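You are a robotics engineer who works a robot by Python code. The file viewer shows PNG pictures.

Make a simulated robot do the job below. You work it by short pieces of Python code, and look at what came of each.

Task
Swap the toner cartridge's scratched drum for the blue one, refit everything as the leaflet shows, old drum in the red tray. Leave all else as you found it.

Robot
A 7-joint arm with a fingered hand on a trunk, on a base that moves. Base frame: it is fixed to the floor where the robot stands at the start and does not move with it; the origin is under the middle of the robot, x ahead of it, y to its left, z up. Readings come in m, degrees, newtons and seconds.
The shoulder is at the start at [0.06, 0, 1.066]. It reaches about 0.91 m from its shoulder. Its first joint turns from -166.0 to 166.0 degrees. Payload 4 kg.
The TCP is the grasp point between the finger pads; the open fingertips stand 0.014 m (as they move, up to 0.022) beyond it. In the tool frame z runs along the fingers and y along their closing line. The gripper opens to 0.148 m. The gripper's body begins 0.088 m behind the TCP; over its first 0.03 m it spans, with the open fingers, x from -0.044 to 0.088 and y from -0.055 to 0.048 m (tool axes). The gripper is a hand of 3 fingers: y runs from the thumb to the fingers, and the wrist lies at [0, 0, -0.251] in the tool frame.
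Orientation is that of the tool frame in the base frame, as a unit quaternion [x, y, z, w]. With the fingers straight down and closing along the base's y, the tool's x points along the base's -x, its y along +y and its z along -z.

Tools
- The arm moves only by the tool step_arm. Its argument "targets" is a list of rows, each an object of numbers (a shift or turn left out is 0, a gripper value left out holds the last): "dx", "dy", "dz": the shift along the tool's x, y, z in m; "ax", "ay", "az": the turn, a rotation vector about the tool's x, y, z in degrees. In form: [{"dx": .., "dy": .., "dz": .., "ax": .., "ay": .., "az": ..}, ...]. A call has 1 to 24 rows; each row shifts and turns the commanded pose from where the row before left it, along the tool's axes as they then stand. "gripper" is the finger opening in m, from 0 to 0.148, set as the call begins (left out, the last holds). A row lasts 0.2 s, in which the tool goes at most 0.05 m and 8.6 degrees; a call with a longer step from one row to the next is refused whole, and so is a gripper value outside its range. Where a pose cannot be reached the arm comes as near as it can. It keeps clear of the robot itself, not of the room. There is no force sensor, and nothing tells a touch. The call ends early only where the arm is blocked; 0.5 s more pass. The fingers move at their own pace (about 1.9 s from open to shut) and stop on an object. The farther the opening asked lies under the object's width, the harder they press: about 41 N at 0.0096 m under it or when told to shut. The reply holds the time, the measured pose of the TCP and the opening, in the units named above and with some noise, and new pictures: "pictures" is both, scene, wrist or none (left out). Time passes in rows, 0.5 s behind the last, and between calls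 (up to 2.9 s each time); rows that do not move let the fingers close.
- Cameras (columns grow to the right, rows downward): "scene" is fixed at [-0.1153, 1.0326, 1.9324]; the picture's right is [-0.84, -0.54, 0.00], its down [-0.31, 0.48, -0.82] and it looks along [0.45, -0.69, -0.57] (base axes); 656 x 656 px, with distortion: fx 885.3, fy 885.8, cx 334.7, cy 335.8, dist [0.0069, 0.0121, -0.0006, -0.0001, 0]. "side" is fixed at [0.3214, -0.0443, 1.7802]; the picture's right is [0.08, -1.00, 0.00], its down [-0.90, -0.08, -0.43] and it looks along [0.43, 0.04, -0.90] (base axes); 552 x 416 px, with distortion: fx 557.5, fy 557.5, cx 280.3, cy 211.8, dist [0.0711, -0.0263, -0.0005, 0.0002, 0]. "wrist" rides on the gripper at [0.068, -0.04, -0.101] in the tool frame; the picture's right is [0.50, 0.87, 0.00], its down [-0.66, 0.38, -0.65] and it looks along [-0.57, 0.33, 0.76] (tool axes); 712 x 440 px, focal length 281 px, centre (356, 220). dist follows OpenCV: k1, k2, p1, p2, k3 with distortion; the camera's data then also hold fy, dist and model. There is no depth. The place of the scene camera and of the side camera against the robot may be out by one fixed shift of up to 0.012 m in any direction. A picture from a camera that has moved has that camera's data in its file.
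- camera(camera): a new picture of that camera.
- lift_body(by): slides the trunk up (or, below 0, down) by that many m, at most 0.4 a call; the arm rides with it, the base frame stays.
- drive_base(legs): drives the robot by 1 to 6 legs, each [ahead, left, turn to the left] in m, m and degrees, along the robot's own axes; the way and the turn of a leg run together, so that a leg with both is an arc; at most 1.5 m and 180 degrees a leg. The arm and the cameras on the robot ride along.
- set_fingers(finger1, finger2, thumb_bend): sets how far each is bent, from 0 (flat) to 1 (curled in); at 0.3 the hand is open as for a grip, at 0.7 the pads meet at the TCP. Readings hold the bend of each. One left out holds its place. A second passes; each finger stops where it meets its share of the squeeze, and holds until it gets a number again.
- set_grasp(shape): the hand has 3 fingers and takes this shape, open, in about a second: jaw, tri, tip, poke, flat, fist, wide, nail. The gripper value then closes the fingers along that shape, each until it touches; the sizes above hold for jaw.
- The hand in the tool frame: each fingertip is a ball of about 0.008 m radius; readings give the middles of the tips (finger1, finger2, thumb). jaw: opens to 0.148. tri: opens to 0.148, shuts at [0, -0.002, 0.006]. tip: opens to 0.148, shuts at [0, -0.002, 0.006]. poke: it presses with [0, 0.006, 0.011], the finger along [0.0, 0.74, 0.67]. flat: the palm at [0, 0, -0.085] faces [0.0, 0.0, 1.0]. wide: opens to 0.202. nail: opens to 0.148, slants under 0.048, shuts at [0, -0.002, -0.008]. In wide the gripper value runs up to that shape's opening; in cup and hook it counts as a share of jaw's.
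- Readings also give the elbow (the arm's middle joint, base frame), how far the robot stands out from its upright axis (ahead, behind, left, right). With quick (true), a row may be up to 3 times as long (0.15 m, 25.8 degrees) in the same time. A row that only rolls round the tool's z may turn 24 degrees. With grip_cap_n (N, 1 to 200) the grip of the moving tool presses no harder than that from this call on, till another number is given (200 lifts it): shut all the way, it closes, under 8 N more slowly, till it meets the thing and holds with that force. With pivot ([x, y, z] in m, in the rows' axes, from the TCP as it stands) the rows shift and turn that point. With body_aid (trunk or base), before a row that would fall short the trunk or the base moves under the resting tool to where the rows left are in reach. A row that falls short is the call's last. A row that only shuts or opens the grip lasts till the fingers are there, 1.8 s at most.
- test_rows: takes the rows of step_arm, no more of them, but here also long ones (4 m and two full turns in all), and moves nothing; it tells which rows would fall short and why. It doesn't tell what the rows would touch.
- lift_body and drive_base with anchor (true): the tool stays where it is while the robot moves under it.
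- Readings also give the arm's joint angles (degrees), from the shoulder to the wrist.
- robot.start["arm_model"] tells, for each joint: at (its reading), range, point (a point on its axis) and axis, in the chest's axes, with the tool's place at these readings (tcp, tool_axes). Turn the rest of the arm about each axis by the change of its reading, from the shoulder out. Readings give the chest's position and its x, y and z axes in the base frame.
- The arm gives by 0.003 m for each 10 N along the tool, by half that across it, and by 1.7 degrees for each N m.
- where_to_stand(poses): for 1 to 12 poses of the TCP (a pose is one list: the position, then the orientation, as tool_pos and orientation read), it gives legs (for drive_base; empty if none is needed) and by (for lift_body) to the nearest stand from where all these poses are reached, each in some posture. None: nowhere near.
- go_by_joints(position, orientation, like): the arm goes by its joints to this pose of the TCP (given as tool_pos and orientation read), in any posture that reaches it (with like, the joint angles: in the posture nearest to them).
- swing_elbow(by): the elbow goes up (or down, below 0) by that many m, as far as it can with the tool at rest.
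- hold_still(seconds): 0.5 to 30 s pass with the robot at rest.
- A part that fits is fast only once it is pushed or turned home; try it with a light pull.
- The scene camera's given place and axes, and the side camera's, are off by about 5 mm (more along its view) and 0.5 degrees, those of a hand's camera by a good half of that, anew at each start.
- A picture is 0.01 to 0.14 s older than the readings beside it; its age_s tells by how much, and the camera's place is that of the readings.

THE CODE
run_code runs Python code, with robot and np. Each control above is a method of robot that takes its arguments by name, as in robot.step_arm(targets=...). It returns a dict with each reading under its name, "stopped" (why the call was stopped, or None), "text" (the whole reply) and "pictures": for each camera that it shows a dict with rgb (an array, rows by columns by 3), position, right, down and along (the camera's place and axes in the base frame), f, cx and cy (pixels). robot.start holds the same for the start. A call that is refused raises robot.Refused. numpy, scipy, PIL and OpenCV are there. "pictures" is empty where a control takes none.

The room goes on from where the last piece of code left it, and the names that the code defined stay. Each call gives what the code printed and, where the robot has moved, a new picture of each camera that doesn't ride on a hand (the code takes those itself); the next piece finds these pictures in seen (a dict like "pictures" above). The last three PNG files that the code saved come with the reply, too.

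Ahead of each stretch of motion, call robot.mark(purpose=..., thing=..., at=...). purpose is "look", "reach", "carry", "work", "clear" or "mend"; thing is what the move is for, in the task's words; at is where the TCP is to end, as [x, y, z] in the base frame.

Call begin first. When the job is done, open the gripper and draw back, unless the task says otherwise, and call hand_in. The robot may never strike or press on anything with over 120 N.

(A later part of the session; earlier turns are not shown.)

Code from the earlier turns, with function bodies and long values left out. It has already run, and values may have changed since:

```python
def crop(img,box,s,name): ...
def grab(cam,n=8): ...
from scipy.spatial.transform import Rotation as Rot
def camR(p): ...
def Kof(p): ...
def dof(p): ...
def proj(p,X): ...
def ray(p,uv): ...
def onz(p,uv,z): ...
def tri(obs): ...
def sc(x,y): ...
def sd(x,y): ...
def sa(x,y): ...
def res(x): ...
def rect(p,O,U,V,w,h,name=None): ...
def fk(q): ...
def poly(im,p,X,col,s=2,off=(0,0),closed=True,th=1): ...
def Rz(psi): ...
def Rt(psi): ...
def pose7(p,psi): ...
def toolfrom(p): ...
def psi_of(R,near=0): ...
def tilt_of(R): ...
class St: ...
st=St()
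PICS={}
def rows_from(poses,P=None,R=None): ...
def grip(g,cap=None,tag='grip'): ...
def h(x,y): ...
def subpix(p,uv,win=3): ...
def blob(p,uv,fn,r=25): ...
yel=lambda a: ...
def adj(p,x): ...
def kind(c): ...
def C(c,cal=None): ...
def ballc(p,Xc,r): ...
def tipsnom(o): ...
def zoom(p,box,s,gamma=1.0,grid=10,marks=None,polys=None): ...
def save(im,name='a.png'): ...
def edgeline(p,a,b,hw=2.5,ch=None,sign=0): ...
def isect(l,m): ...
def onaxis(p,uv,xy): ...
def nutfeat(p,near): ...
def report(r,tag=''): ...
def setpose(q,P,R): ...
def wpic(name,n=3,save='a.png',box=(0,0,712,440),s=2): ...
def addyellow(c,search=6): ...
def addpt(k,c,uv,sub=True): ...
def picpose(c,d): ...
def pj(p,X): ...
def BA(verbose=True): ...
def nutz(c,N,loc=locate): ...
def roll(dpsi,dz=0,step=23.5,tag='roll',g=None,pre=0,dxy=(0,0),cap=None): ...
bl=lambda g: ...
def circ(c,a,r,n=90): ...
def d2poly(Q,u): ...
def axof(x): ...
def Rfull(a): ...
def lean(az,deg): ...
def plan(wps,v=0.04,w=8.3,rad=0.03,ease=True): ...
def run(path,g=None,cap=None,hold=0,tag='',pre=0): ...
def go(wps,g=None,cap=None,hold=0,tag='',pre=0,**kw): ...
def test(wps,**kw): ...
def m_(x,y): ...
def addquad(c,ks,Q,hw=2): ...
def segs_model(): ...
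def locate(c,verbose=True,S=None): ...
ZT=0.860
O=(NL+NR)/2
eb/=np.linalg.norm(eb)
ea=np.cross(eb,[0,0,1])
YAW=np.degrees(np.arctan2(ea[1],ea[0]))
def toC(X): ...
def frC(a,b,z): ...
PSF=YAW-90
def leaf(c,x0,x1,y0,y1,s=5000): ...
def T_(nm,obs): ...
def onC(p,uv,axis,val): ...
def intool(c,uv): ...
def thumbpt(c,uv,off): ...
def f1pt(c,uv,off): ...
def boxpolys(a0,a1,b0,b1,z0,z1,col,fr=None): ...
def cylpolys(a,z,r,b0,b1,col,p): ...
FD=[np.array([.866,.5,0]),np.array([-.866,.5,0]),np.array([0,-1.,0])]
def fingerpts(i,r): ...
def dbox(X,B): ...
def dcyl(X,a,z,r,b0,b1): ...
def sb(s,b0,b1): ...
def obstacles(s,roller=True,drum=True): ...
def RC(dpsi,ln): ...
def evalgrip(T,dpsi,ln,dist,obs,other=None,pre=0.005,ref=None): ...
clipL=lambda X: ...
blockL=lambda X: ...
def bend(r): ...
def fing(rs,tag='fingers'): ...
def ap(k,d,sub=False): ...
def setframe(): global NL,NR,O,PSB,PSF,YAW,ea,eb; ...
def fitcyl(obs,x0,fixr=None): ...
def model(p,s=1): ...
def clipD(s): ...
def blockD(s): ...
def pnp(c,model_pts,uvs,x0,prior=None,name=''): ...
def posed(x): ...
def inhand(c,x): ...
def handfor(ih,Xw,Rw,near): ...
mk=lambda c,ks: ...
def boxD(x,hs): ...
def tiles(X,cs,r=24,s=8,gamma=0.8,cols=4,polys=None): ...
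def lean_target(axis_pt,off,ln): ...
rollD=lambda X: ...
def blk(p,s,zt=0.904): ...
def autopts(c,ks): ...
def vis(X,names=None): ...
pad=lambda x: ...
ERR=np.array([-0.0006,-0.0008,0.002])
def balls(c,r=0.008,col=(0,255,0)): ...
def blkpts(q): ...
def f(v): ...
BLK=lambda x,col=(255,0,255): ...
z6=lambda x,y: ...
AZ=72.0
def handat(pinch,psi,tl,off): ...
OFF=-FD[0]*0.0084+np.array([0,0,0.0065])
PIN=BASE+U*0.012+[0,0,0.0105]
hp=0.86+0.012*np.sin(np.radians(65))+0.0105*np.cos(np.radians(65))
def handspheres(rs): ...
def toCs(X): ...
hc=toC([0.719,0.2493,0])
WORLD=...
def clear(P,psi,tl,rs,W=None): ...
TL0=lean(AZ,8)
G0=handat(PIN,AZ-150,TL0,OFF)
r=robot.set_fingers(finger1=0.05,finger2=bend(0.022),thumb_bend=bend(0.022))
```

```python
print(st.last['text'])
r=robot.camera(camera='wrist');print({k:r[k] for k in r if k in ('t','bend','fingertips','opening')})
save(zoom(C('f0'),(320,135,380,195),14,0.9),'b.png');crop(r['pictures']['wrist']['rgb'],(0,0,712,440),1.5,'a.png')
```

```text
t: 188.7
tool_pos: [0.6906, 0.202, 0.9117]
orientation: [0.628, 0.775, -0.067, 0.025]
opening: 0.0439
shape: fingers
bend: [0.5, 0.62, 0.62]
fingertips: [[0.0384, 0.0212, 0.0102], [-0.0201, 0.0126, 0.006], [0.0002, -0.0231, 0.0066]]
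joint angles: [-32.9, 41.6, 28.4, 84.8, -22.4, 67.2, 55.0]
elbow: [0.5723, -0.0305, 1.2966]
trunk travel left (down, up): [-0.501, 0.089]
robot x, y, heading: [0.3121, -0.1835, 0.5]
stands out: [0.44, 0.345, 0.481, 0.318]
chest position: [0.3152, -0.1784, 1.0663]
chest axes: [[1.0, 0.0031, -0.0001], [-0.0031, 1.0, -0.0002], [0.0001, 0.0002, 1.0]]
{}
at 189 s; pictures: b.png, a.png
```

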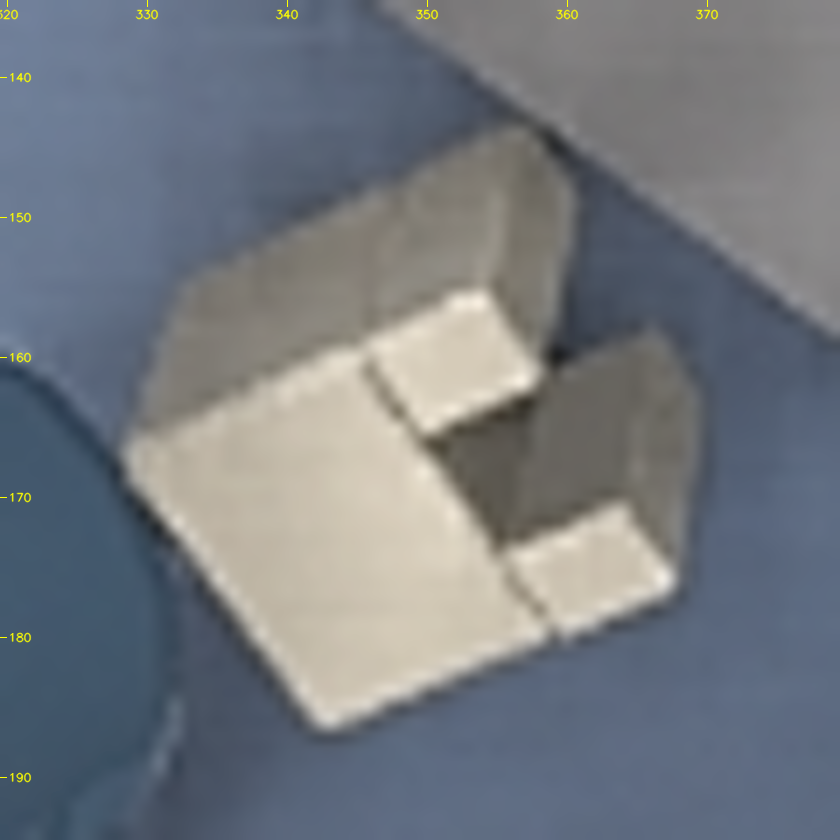

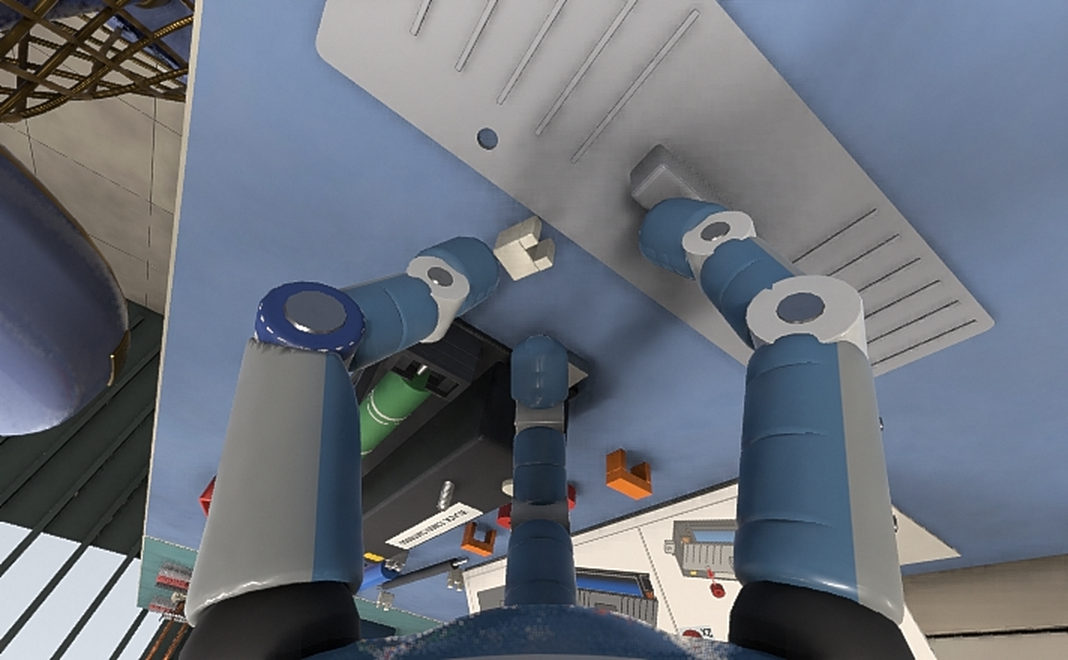

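```python
PICS['S10']=grab('scene',12);PICS['D10']=grab('side',8)
X=st.M+np.array(st.last['fingertips'])@st.MR.T
p=C('S10');pol=[(circ(x,x-p['position'],0.008,30),(0,255,0)) for x in X]+boxpolys(hc[0]-0.028,hc[0]+0.028,hc[1]-0.007,hc[1]+0.007,0.8635,0.8804,(255,0,255))
save(zoom(p,(145,420,235,495),13,0.9,polys=pol),'a.png')
save(zoom(C('f0'),(400,80,560,220),7,0.9,polys=boxpolys(hc[0]-0.028,hc[0]+0.028,hc[1]-0.007,hc[1]+0.007,0.8635,0.8804,(255,0,255))+[(circ(x,x-C('f0')['position'],0.008,30),(0,255,0)) for x in X]),'b.png')
```

```text
at 189 s; pictures: a.png, b.png
```

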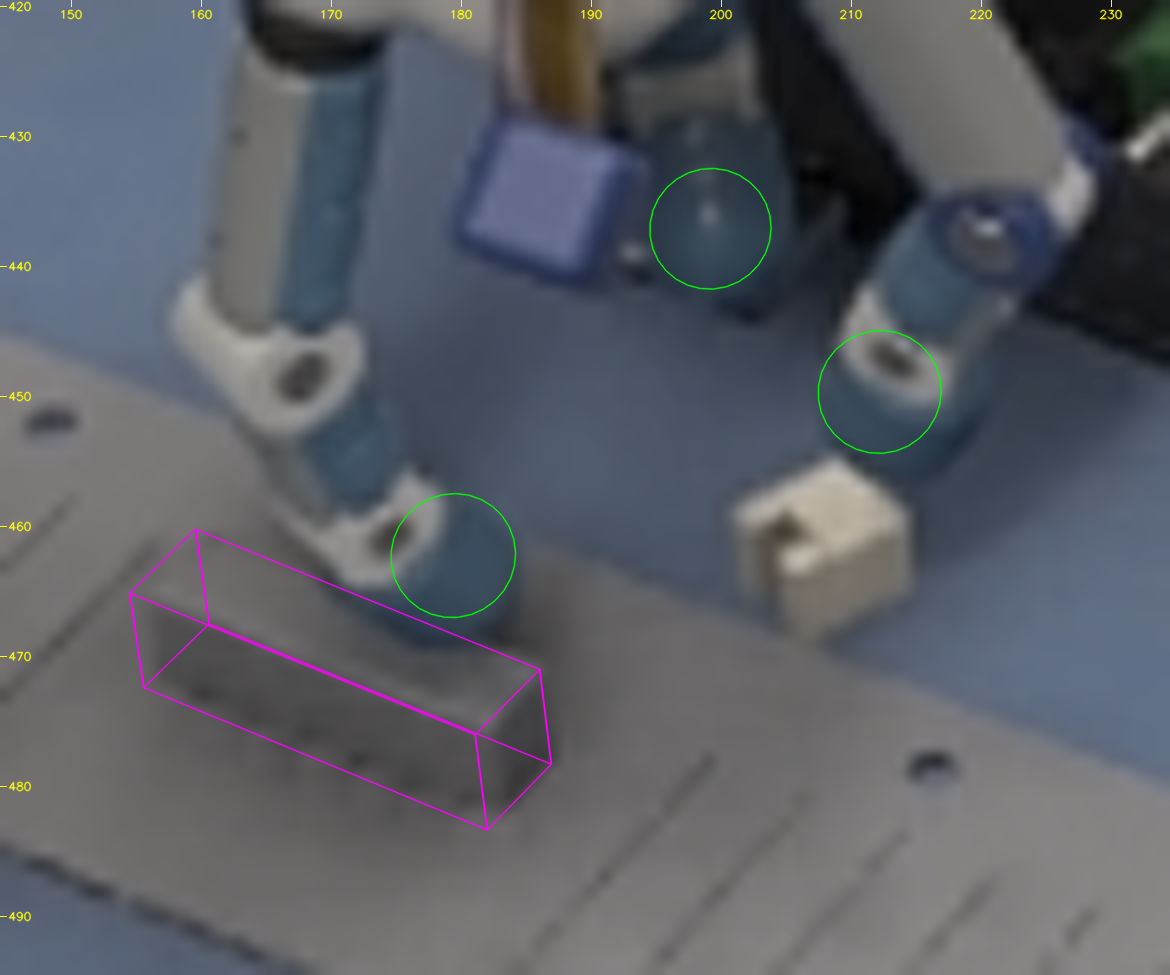

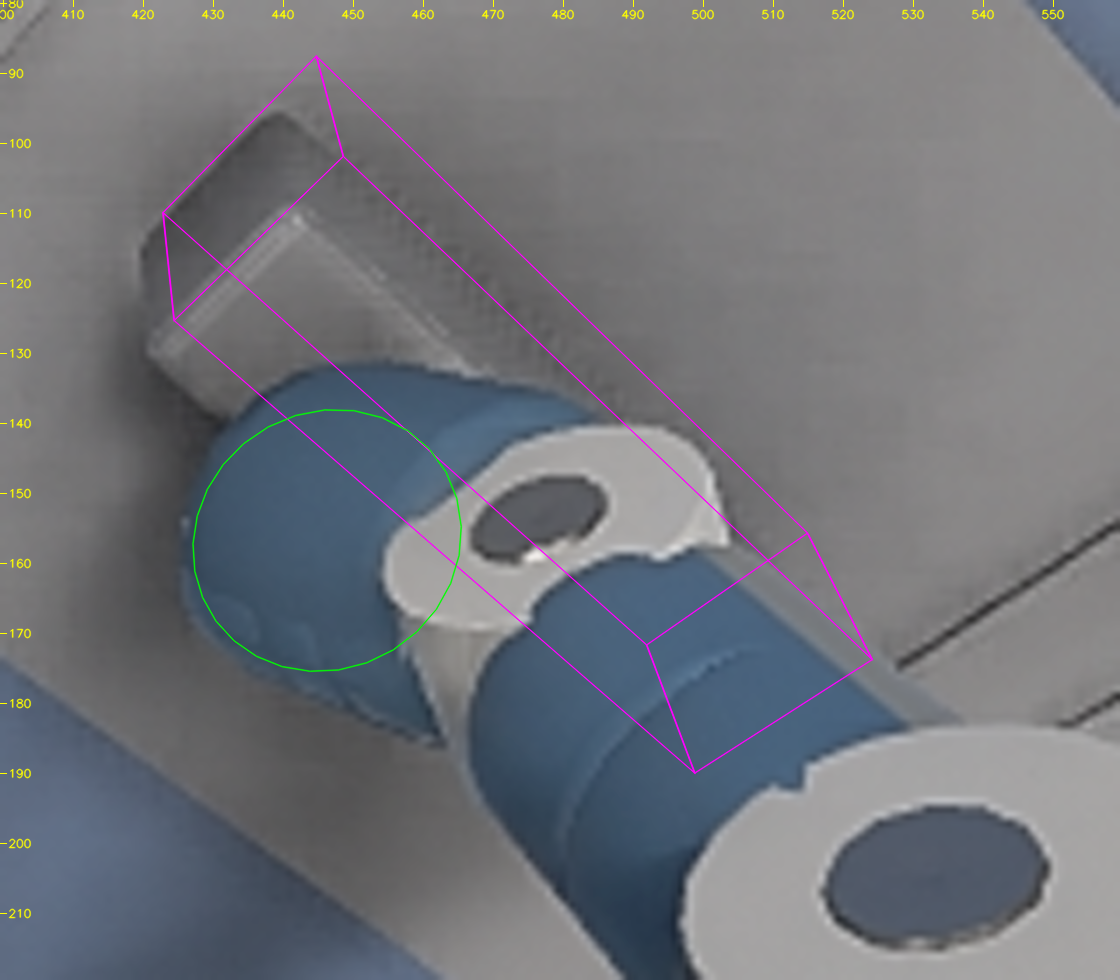

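```python
go([(st.P+[0,0,0.012],st.psi,0.015,TL0)],tag='up')
r=robot.set_fingers(finger1=0.05);report(r,'fingers');print(r['bend'])
wpic('f1');locate('f1')
print(st.M+np.array(st.last['fingertips'])@st.MR.T)
```

```text
up (1 rows) t 189.4 stop None P [0.6916 0.2021 0.9232] psi -77.87 tilt [-2.54 -7.68] err mm [-0.1 -0.9  1.5] fk err [ 0.2 -1.   1.3] open 0.0585
   J [-32.8, 40.7, 28.6, 84.1, -21.9, 68.7, 54.6] tips [[0.0515, 0.029, 0.0109], [-0.0201, 0.0126, 0.006], [0.0002, -0.0231, 0.0066]] chest z 1.0663
fingers t 190.7 stop None P [0.6915 0.2021 0.9231] psi -77.85 tilt [-2.62 -7.77] err mm [-0.2 -0.9  1.4] fk err [ 0.5 -0.6  1.1] open 0.0837
   J [-32.8, 40.8, 28.6, 84.0, -21.9, 68.7, 54.6] tips [[0.0738, 0.0425, 0.0042], [-0.0201, 0.0126, 0.006], [0.0002, -0.0231, 0.0066]] chest z 1.0663
[0.28, 0.62, 0.62]
  located f1 [0.6916 0.2012 0.9234] [ 0.1 -0.9  0.3] n 138 med res 0.1 cmd err [-0.1 -1.8  1.7]
[[0.7174 0.2816 0.9068]
 [0.7077 0.1843 0.9187]
 [0.6685 0.1967 0.9182]]
at 191 s; pictures: scene, side, a.png
```

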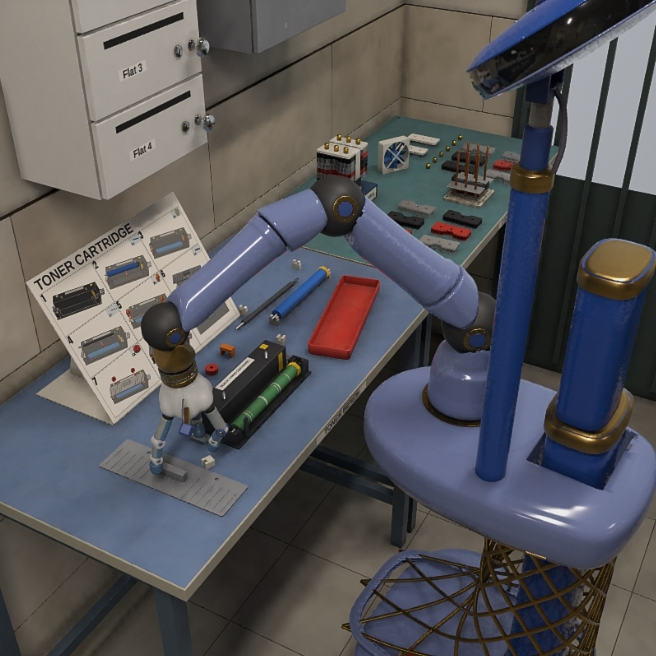

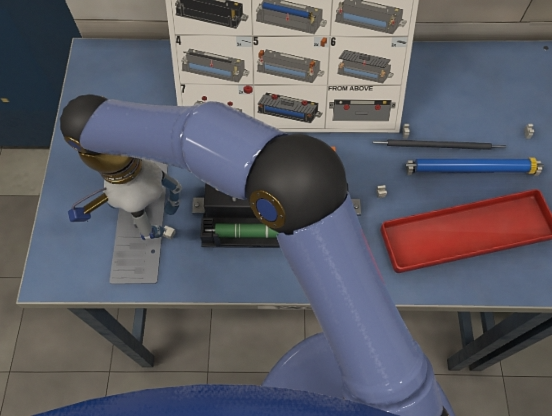

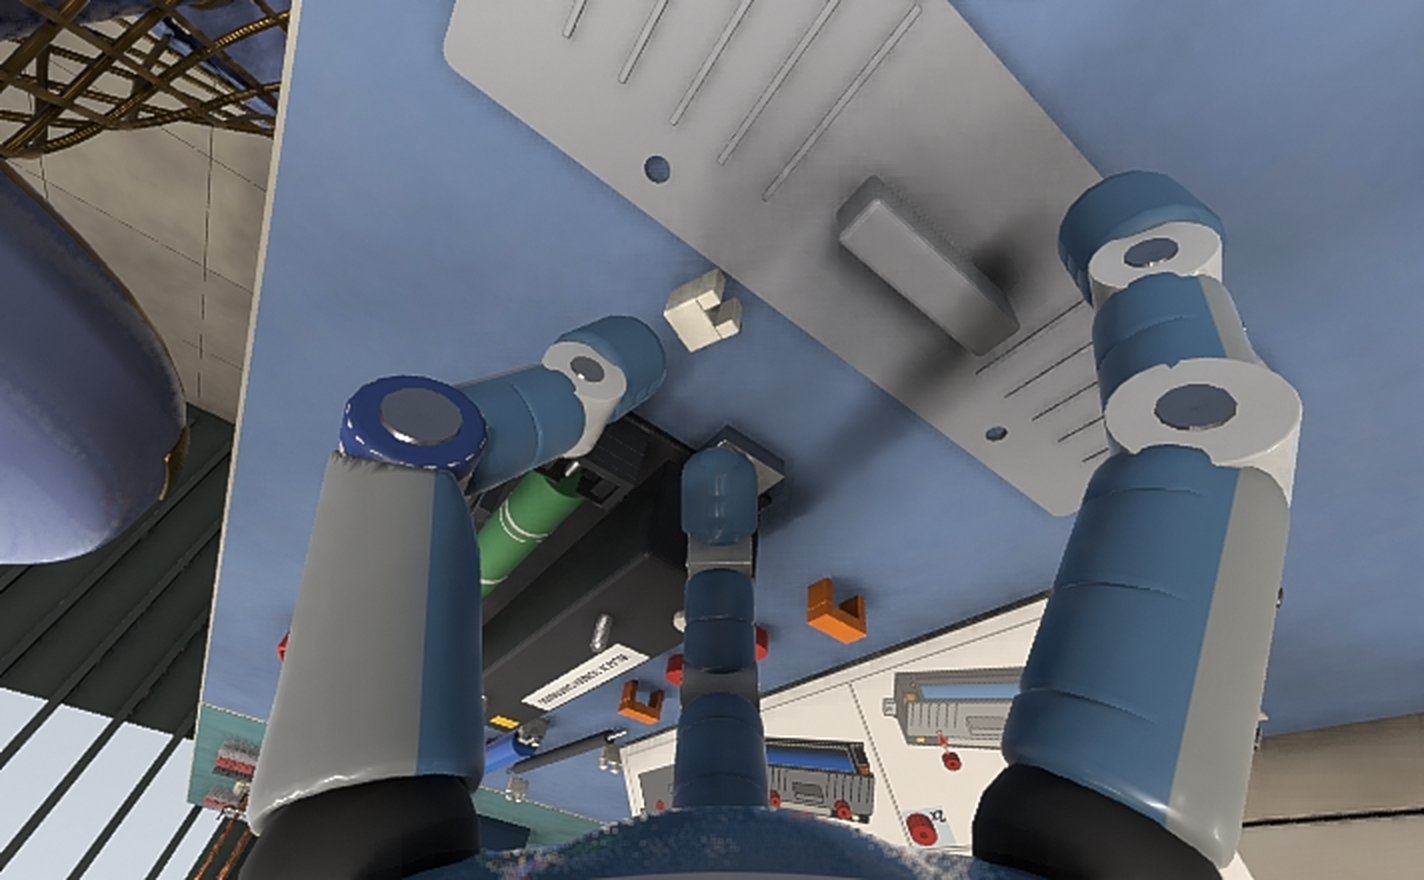

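```python
pts=[onz(C('f0'),u,0.8738) for u in ((328.2,166.6),(342.7,187),(354.1,154.9),(368.1,176.5))];pts=np.array(pts);print(pts)
print(onz(C('f0'),(332.6,154.7),0.86),onz(C('f0'),(356.6,143.1),0.86))
u=pts[2:].mean(0)-pts[:2].mean(0);w=(pts[1]-pts[0])+(pts[3]-pts[2])
print(np.linalg.norm(u),np.linalg.norm(w)/2,np.degrees(np.arctan2(u[1],u[0])),np.degrees(np.arctan2(w[1],w[0]))+90)
AZ=(np.degrees(np.arctan2(u[1],u[0]))+np.degrees(np.arctan2(w[1],w[0]))+90)/2;U=np.array([np.cos(np.radians(AZ)),np.sin(np.radians(AZ)),0])
CEN=pts.mean(0);PIN=np.r_[CEN[:2],0.8705]+U*0.0025
TL0=lean(AZ,8);G0=handat(PIN,AZ-150,TL0,OFF);print(AZ,G0)
E=np.array([-0.0004,-0.0015,0.0018])
go([(G0+[0,0,0.022]-E,AZ-150,0.0028,TL0)],tag='down')
wpic('f2');locate('f2');print(st.last['bend'])
print(st.M+np.array(st.last['fingertips'])@st.MR.T)
```

```text
[[0.6757 0.1845 0.8738]
 [0.6909 0.1793 0.8738]
 [0.6811 0.201  0.8738]
 [0.6962 0.1962 0.8738]]
[0.6761 0.184  0.86  ] [0.6813 0.2004 0.86  ]
0.0175402023638101 0.015962872748388247 72.19126130789704 71.55559797005012
71.87342963897358 [0.6896 0.2014 0.8758]
down (11 rows) t 193.1 stop None P [0.6893 0.2011 0.8979] psi -77.86 tilt [-2.6  -7.85] err mm [-0.7 -1.8  2. ] fk err [ 0.1 -1.9  1.3] open 0.1084
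   J [-33.3, 42.6, 27.7, 85.7, -22.7, 65.5, 55.4] tips [[0.0951, 0.0541, -0.0107], [-0.0201, 0.0126, 0.006], [0.0002, -0.0231, 0.0066]] chest z 1.0663
  located f2 [0.6899 0.2012 0.8986] [0.6 0.1 0.7] n 123 med res 0.14 cmd err [-0.1 -1.7  2.7]
[0.05, 0.62, 0.62]
[[0.7228 0.3057 0.8927]
 [0.7056 0.1833 0.8936]
 [0.6664 0.1957 0.8931]]
at 193 s; pictures: scene, side, a.png
```

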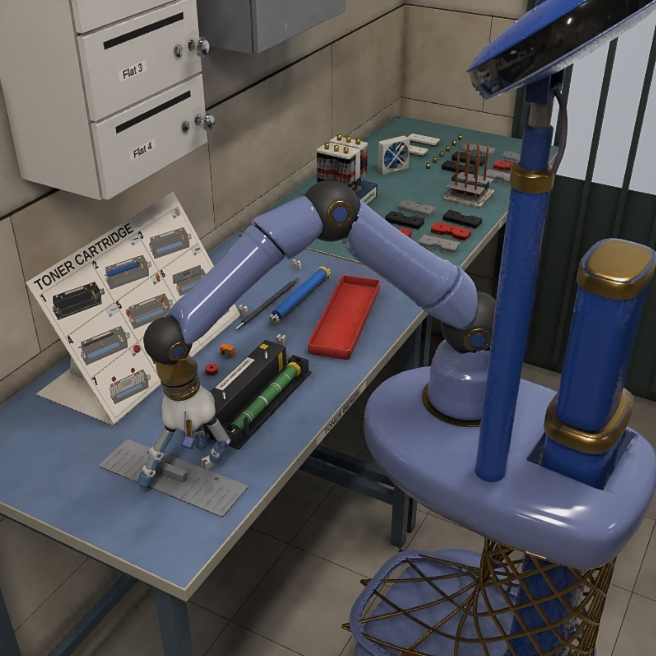

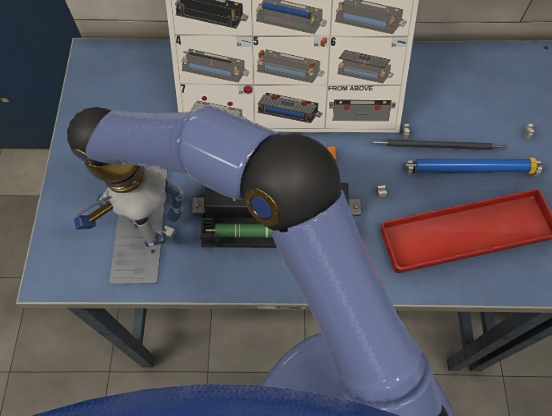

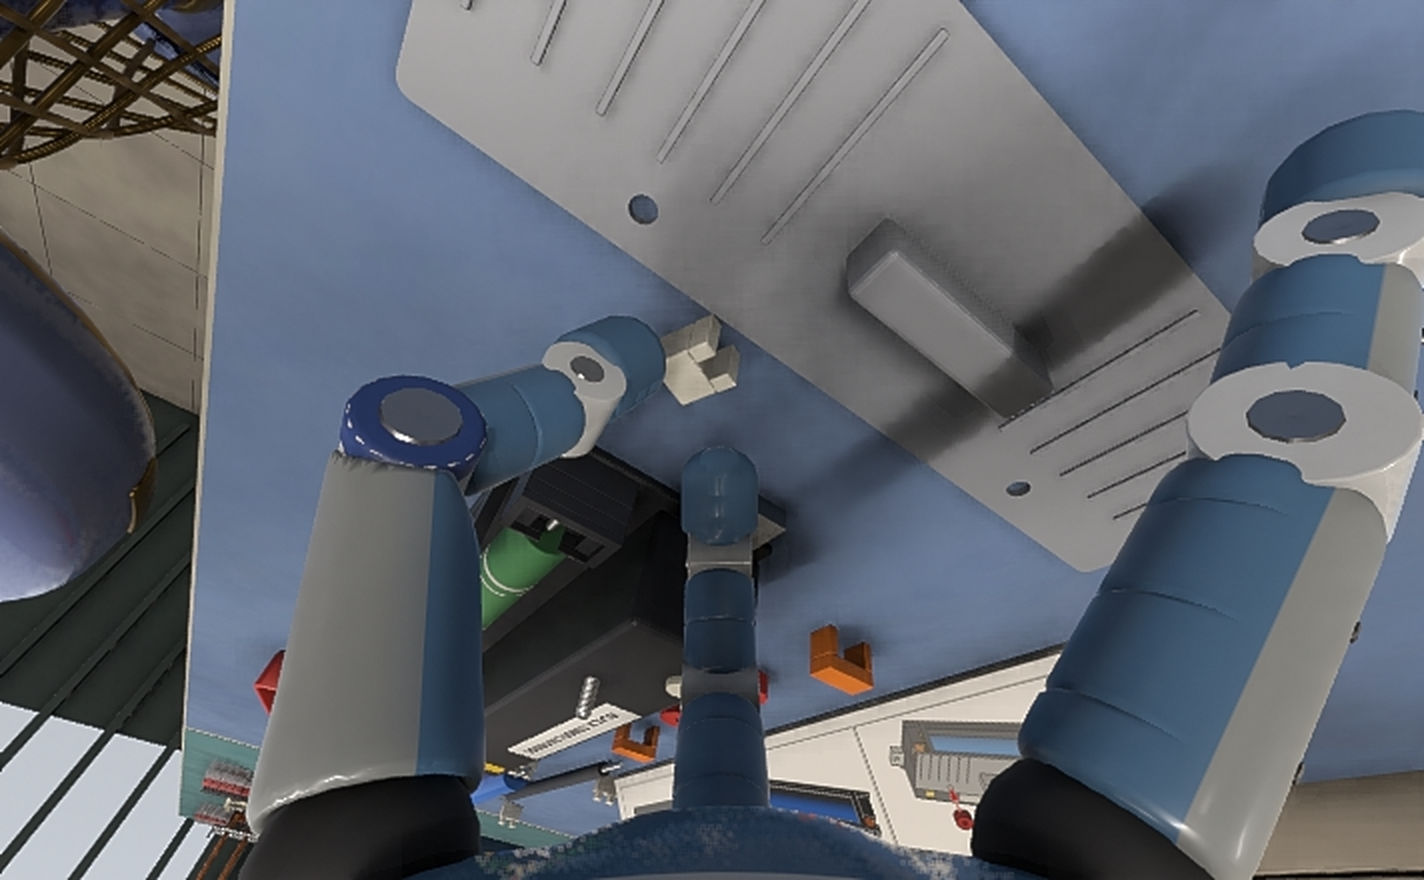

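```python
TL0=lean(AZ,6);G0=handat(PIN,AZ-150,TL0,OFF)
E=np.array([-0.0003,-0.0017,0.0023])
go([(G0-E,AZ-150,0.008,TL0)],tag='down')
wpic('f3',save=None);locate('f3')
r=robot.set_fingers(finger2=bend(0.0115),thumb_bend=bend(0.0125));report(r,'fingers');print(r['bend'])
wpic('f4');locate('f4')
X=PICS['f4']['P']+PICS['f4']['tips']@PICS['f4']['R'].T;print(X,(X-CEN)@U,(X-CEN)@np.cross(U,[0,0,1]))
save(np.hstack([zoom(C('f3'),(290,140,410,260),6,0.9),zoom(C('f4'),(290,140,410,260),6,0.9)]),'b.png')
```

```text
down (4 rows) t 194.3 stop None P [0.6899 0.2017 0.8755] psi -77.95 tilt [-1.84 -5.85] err mm [ 0.1 -1.2  1.8] fk err [-0.3 -1.1  1.6] open 0.1084
   J [-32.9, 43.1, 27.2, 89.0, -23.4, 59.6, 56.2] tips [[0.0951, 0.0541, -0.0107], [-0.0201, 0.0126, 0.006], [0.0002, -0.0231, 0.0066]] chest z 1.0663
  located f3 [0.69   0.2016 0.8761] [ 0.1 -0.   0.6] n 103 med res 0.1 cmd err [ 0.1 -1.3  2.3]
fingers t 195.5 stop None P [0.6892 0.2014 0.8779] psi -77.99 tilt [-1.71 -5.85] err mm [-0.7 -1.5  4.1] fk err [ 0.1 -1.2  3.1] open 0.1025
   J [-33.0, 42.9, 27.1, 89.0, -23.4, 59.7, 56.2] tips [[0.0951, 0.0541, -0.0107], [-0.017, 0.0097, 0.0088], [-0.0004, -0.0122, 0.0064]] chest z 1.0664
[0.05, 0.62, 0.67]
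  located f4 [0.6892 0.2014 0.8783] [-0.   0.   0.4] n 107 med res 0.11 cmd err [-0.7 -1.5  4.5]
[[0.7227 0.3061 0.8775]
 [0.7019 0.186  0.8706]
 [0.6771 0.1979 0.8726]] [0.1216 0.0009 0.0045] [-0.0011  0.0165 -0.0108]
at 196 s; pictures: scene, side, a.png, b.png
```

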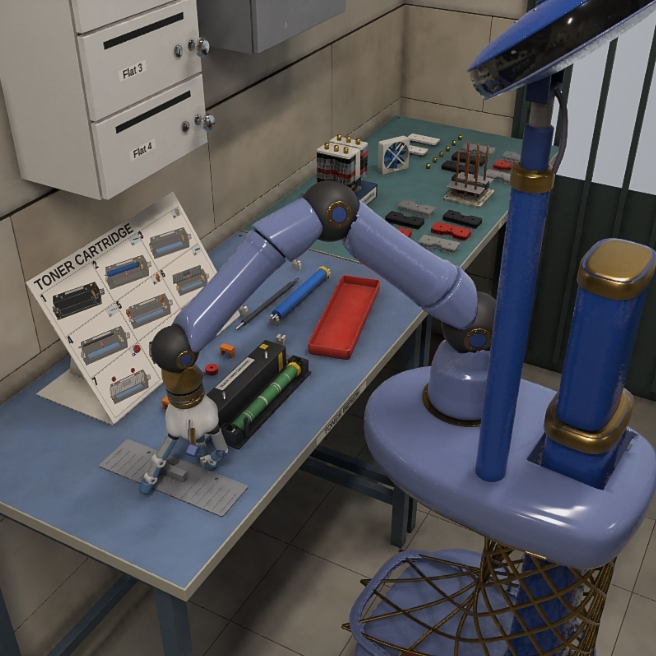

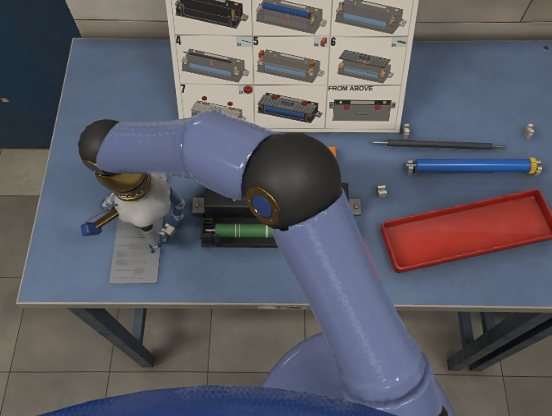

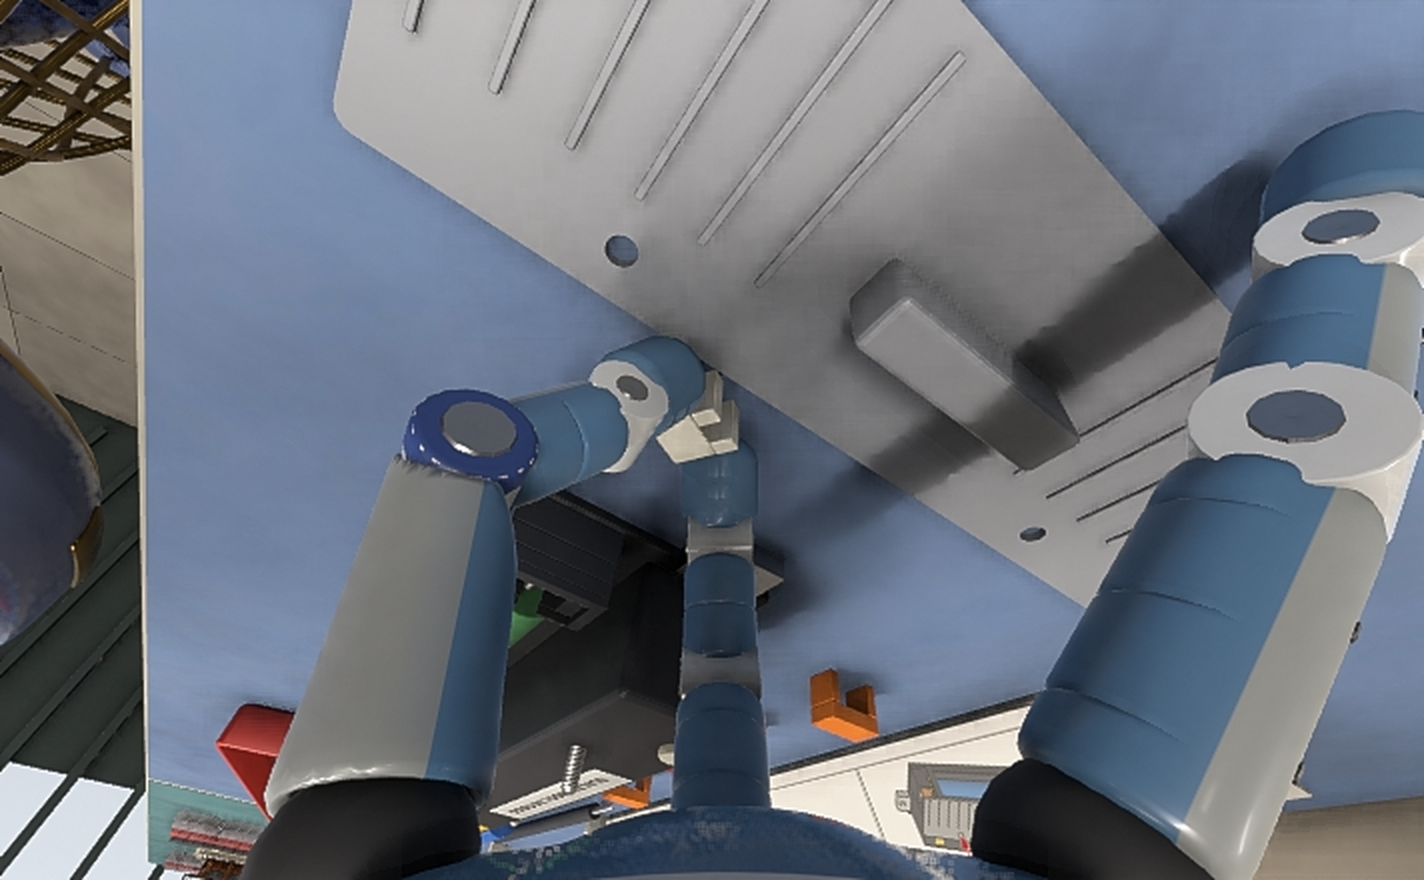

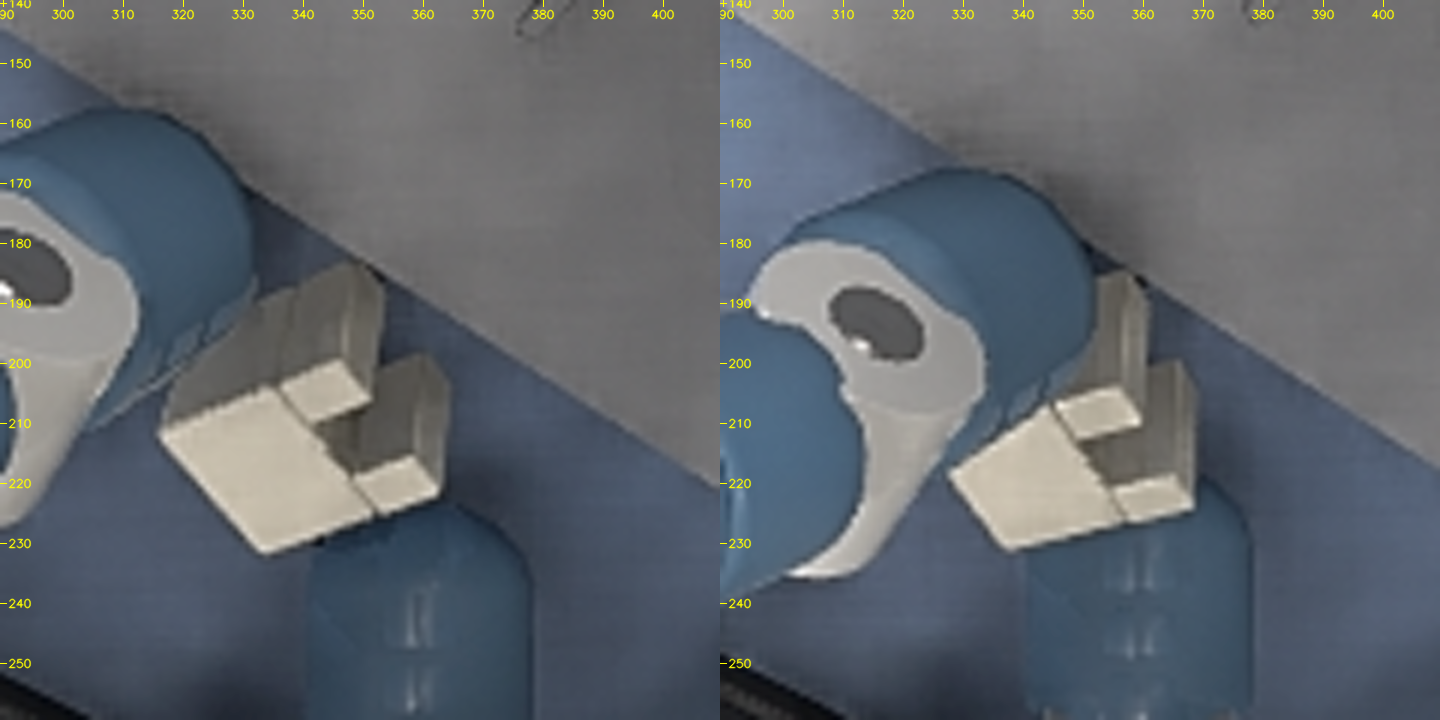

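```python
Rl=Rz(-YAW)@np.array([np.cross([0,0,1],U),[0,0,1],U]).T
x0=np.r_[toC(CEN+U*0.0087-[0,0,0.0069]),Rot.from_matrix(Rl).as_rotvec()]
A1,A0,B1,HB_=.0079,.0032,.0069,.0174
LP=dict(bf=(A1,B1,-HB_),bb=(-A1,B1,-HB_),pfo=(A1,B1,0),pfi=(A0,B1,0),pbi=(-A0,B1,0),pbo=(-A1,B1,0),lfo=(A1,-B1,0),lbi=(-A0,-B1,0),lbo=(-A1,-B1,0),lfi=(A0,-B1,0),lbf=(A1,-B1,-HB_))
def fitl(c,d,x0,pr=(.004,.004,.002,.5,.5,.5)):
    x=pnp(c,[LP[k] for k in d],list(d.values()),x0,prior=np.array(pr),name='lying')
    dR=Rot.from_rotvec(x[3:]).as_matrix();print('  axes a',dR[:,0].round(2),'b',dR[:,1].round(2),'z',dR[:,2].round(2),'rel',np.degrees(Rot.from_matrix(Rl.T@dR).as_rotvec()).round(1))
    q=PICS[c];X=toCs(q['P']+q['tips']@q['R'].T);print('  tips in block frame',(((X-x[:3])@dR)*1000).round(1)[1:].tolist())
    return x
xf4=fitl('f4',dict(bf=(327.5,217.8),bb=(337.5,231.7),pfo=(356.3,203.8),pfi=(360,210),pbi=(365.5,218.2),pbo=(368.8,224.3),lfo=(357.8,184.7),lbi=(366.3,199.7)),x0)
z6=lambda x,y:(290+x/6-.5,140+y/6-.5)
xf3=fitl('f3',dict(bf=z6(158,430),bb=z6(263,556),pfo=z6(341,360),pfi=z6(372,401),pbi=z6(414,455),pbo=z6(442,494),lfo=z6(358,259),lbi=z6(426,351)),x0)
```

```text
lying f4 pos [-33.4 194.5 864.3] rot [ 37.1 114.6 112.8] +- [0.4 0.7 0.9] [1.4 0.8 1.1] res 3.0
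  axes a [-0.87  0.48  0.12] b [ 0.13 -0.02  0.99] z [ 0.48  0.88 -0.05] rel [ 2.3 -6.3  7.2]
  tips in block frame [[-9.9, 7.3, -6.8], [17.6, 5.9, -6.2]]
lying f3 pos [-38.2 196.6 865.9] rot [ 23.  115.2 113.1] +- [0.4 0.7 0.8] [1.3 0.8 1.1] res 0.6
  axes a [-0.92  0.4  -0.01] b [-0.01  0.02  1.  ] z [ 0.4   0.92 -0.02] rel [ 0.9 -0.8 -0.8]
  tips in block frame [[-20.1, 5.0, -8.1], [21.0, 5.0, -8.8]]
at 196 s; pictures: none, as the robot has not moved
```

```python
xf4=fitl('f4',dict(bb=(337.5,231.7),pfo=(356.3,203.8),pfi=(360,210),pbi=(365.5,218.2),pbo=(368.8,224.3),lfo=(357.8,184.7),lbi=(366.3,199.7)),x0,pr=(.004,.004,.001,.5,.5,.5))
BLK=lambda x,col=(255,0,255):boxpolys(-0.0079,0.0079,-0.0069,0.0069,-0.0174,0,col,posed(x))
save(zoom(C('f4'),(290,150,400,260),9,0.9,polys=BLK(xf4)+balls('f4')),'b.png')
```

```text
lying f4 pos [-34.6 196.5 866.7] rot [ 34.2 111.  112.6] +- [0.4 0.6 0.7] [1.3 0.8 1.1] res 0.4
  axes a [-0.86  0.5   0.07] b [ 0.07 -0.03  1.  ] z [ 0.5   0.87 -0.01] rel [ 0.  -7.4  4.1]
  tips in block frame [[-12.6, 4.7, -7.4], [15.0, 4.7, -7.3]]
ball [ 47.4 183.7 -24. ]
ball [ 17.1  65.6 -30.9]
ball [ -6.7  79.5 -28.9]
at 196 s; pictures: b.png
```

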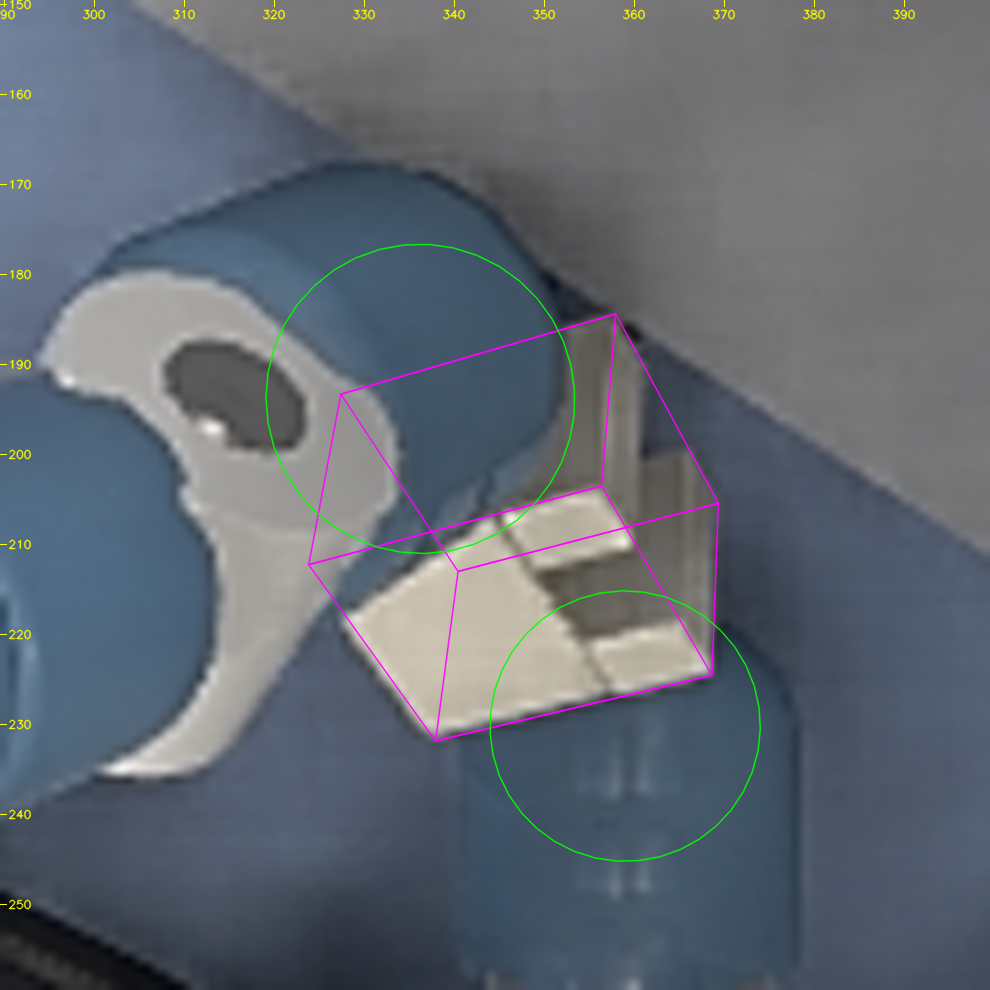

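```python
robot.mark(purpose='mend',thing='fallen left bearing block',at=[0.82,0.183,0.886])
go([(st.P+[0,0,0.012],st.psi,0.006,TL0)],tag='lift')
wpic('f5',save=None);locate('f5')
save(zoom(C('f5'),(310,170,390,250),12,0.9),'b.png')
```

```text
lift (2 rows) t 196.4 stop None P [0.6902 0.2022 0.8882] psi -78.01 tilt [-1.75 -5.64] err mm [ 0.3 -0.7  2.4] fk err [ 0.1 -0.9  1.4] open 0.1036
   J [-32.7, 42.0, 27.5, 88.6, -22.8, 60.9, 55.7] tips [[0.0951, 0.0541, -0.0107], [-0.0151, 0.0108, 0.0093], [-0.0001, -0.0152, 0.0059]] chest z 1.0663
  located f5 [0.6897 0.2018 0.8884] [-0.5 -0.4  0.2] n 119 med res 0.11 cmd err [-0.2 -1.1  2.6]
at 196 s; pictures: scene, side, b.png
```

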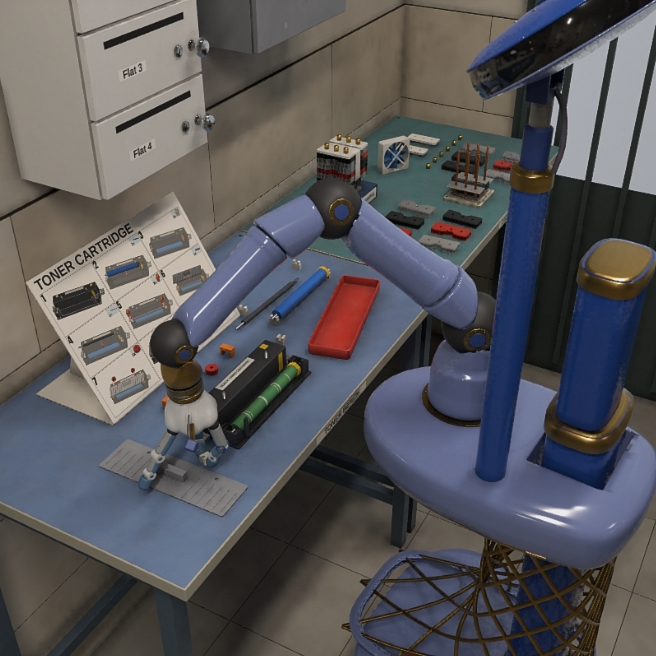

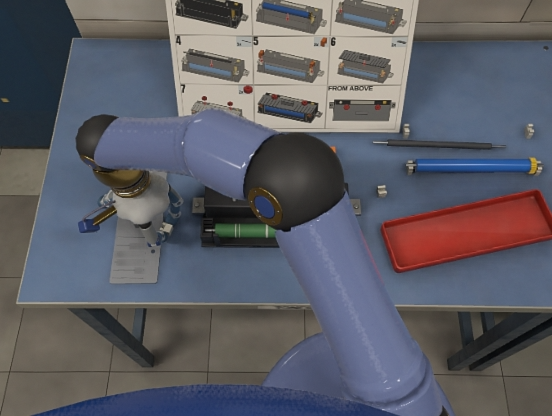

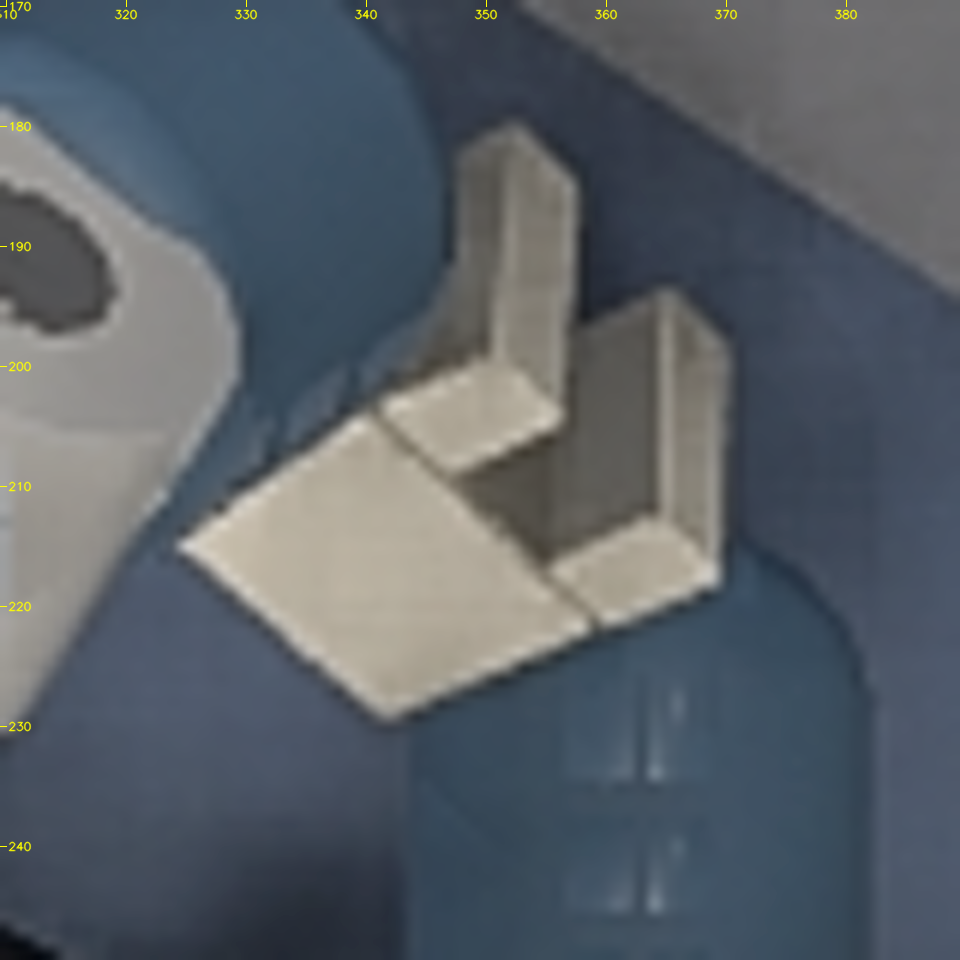

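```python
z12=lambda x,y:(310+x/12-.5,170+y/12-.5)
xf5=fitl('f5',dict(bb=z12(386,724),pfo=z12(497,352),pfi=z12(562,414),pbi=z12(660,513),pbo=z12(722,581),lfo=z12(514,120),lfi=z12(580,183),lbi=z12(669,286),lbo=z12(733,351)),xf4+[0,0,0.01,0,0,0],pr=(.004,.004,.002,.5,.5,.5))
ihf=inhand('f5',xf5)
CORN=np.array([(a,b,z) for a in (-A1,A1) for b in (-B1,B1) for z in (0,-HB_)])
def endpose(xy,az,short):
    d=np.array([np.cos(np.radians(az)),np.sin(np.radians(az)),0]);s=np.radians(short)
    zb=np.cos(s)*np.array([0,0,1])-np.sin(s)*d;bb=np.cos(s)*d+np.sin(s)*np.array([0,0,1]);Rw=np.array([np.cross(bb,zb),bb,zb]).T
    Cn=CORN@Rw.T;Xw=np.r_[xy,ZT-Cn[:,2].min()]
    return handfor(ihf,Xw,Rw,-160)
rs=[None,0.0185,0.0152]
for xy,az,sh in (((0.825,0.183),165,26),((0.825,0.183),170,26),((0.825,0.183),175,26),((0.825,0.183),175,30),((0.825,0.183),180,28)):
    P_,ps,tl=endpose(xy,az,sh);print(xy,az,sh,P_,round(ps,1),tl.round(1),np.linalg.norm(tl).round(1),clear(P_,ps,tl,rs),clear(P_,ps,tl,[None,0.023,0.021]))
```

```text
lying f5 pos [-37.3 199.2 876.9] rot [ 23.3 118.  121.1] +- [0.4 0.7 0.9] [1.2 0.8 0.9] res 0.5
  axes a [-0.95  0.3   0.08] b [ 0.07 -0.04  1.  ] z [0.3  0.95 0.01] rel [-0.6  5.   4.7]
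  tips in block frame [[-14.8, 4.4, -9.2], [15.3, 5.3, -6.2]]
(0.825, 0.183) 165 26 [0.8161 0.1874 0.8845] -172.8 [-19.6 -54.1] 57.5 {'bench': 3.0, 'hop': 23.1, 'wallL': 40.6, 'wallR': 261.9, 'cover': 6.4, 'handle': 16.4, 'lug': 6.7} {'bench': 1.1, 'hop': 21.2, 'wallL': 39.2, 'wallR': 260.0, 'cover': 3.0, 'handle': 16.4, 'lug': 4.2}
(0.825, 0.183) 170 26 [0.8157 0.1866 0.8845] -167.8 [-14.8 -55.6] 57.5 {'bench': 3.0, 'hop': 17.0, 'wallL': 35.0, 'wallR': 256.2, 'cover': 6.8, 'handle': 14.1, 'lug': 5.0} {'bench': 1.1, 'hop': 15.2, 'wallL': 33.5, 'wallR': 254.1, 'cover': 3.2, 'handle': 13.5, 'lug': 2.6}
(0.825, 0.183) 175 26 [0.8154 0.1858 0.8845] -162.8 [ -9.9 -56.6] 57.5 {'bench': 3.0, 'hop': 11.0, 'wallL': 29.4, 'wallR': 250.8, 'cover': 7.3, 'handle': 11.9, 'lug': 5.8} {'bench': 1.1, 'hop': 9.1, 'wallL': 28.5, 'wallR': 248.5, 'cover': 3.6, 'handle': 10.4, 'lug': 3.8}
(0.825, 0.183) 175 30 [0.8159 0.1858 0.885 ] -162.6 [ -9.4 -52.7] 53.5 {'bench': 4.1, 'hop': 10.9, 'wallL': 33.4, 'wallR': 250.8, 'cover': 8.4, 'handle': 16.3, 'lug': 9.2} {'bench': 2.4, 'hop': 9.0, 'wallL': 32.2, 'wallR': 248.5, 'cover': 4.5, 'handle': 14.9, 'lug': 7.4}
(0.825, 0.183) 180 28 [0.8154 0.1849 0.8848] -157.7 [ -4.9 -55.3] 55.5 {'bench': 3.6, 'hop': 5.2, 'wallL': 27.6, 'wallR': 245.4, 'cover': 8.6, 'handle': 14.0, 'lug': 8.9} {'bench': 1.8, 'hop': 3.2, 'wallL': 26.7, 'wallR': 243.3, 'cover': 4.6, 'handle': 12.1, 'lug': 7.3}
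at 196 s; pictures: none, as the robot has not moved
```

```python
PE,psE,tlE=endpose((0.825,0.183),172,28)
W_=[(st.P+[0.01,-0.003,0.016],st.psi-6,0.02,TL0*0.5),(PE+[-0.01,0,0.022],psE,0.04,tlE),(PE+[0,0,0.004]-ERR,psE,0.01,tlE)]
pa=plan(W_,rad=0.015);print(len(pa),[min(clear(a[:3],a[3],a[4:6],rs).values()) for a in pa]);test(W_,rad=0.015)
run(pa,tag='tip upright')
wpic('f6')
PICS['S11']=grab('scene',8);u=proj(C('S11'),PE)[0].astype(int)
save(zoom(C('S11'),(u[0]-40,u[1]-40,u[0]+60,u[1]+40),11,0.9),'b.png')
save(zoom(C('f6'),(310,170,390,250),12,0.9),'c.png')
```

```text
16 [16.1, 23.0, 22.6, 21.9, 21.4, 21.0, 20.7, 19.2, 17.8, 16.5, 15.3, 14.2, 13.9, 15.3, 9.8, 5.6]
every row is in reach
fingertips at the last pose, as now bent (base frame): [[0.867, 0.171, 0.985], [0.815, 0.17, 0.877], [0.82, 0.199, 0.879]]
tip upright (16 rows) t 200.0 stop None P [0.816  0.1857 0.8892] psi -150.24 tilt [ 46.  -10.5] err mm [-0.4 -1.4  2.4] fk err [ 0.7 -0.7  1.1] open 0.1022
   J [-95.7, 59.4, -51.3, 100.5, -30.5, 24.6, 170.4] tips [[0.0951, 0.0541, -0.0107], [-0.0143, 0.0116, 0.0097], [-0.0003, -0.0132, 0.0063]] chest z 1.0649
at 200 s; pictures: scene, side, a.png, b.png, c.png
```

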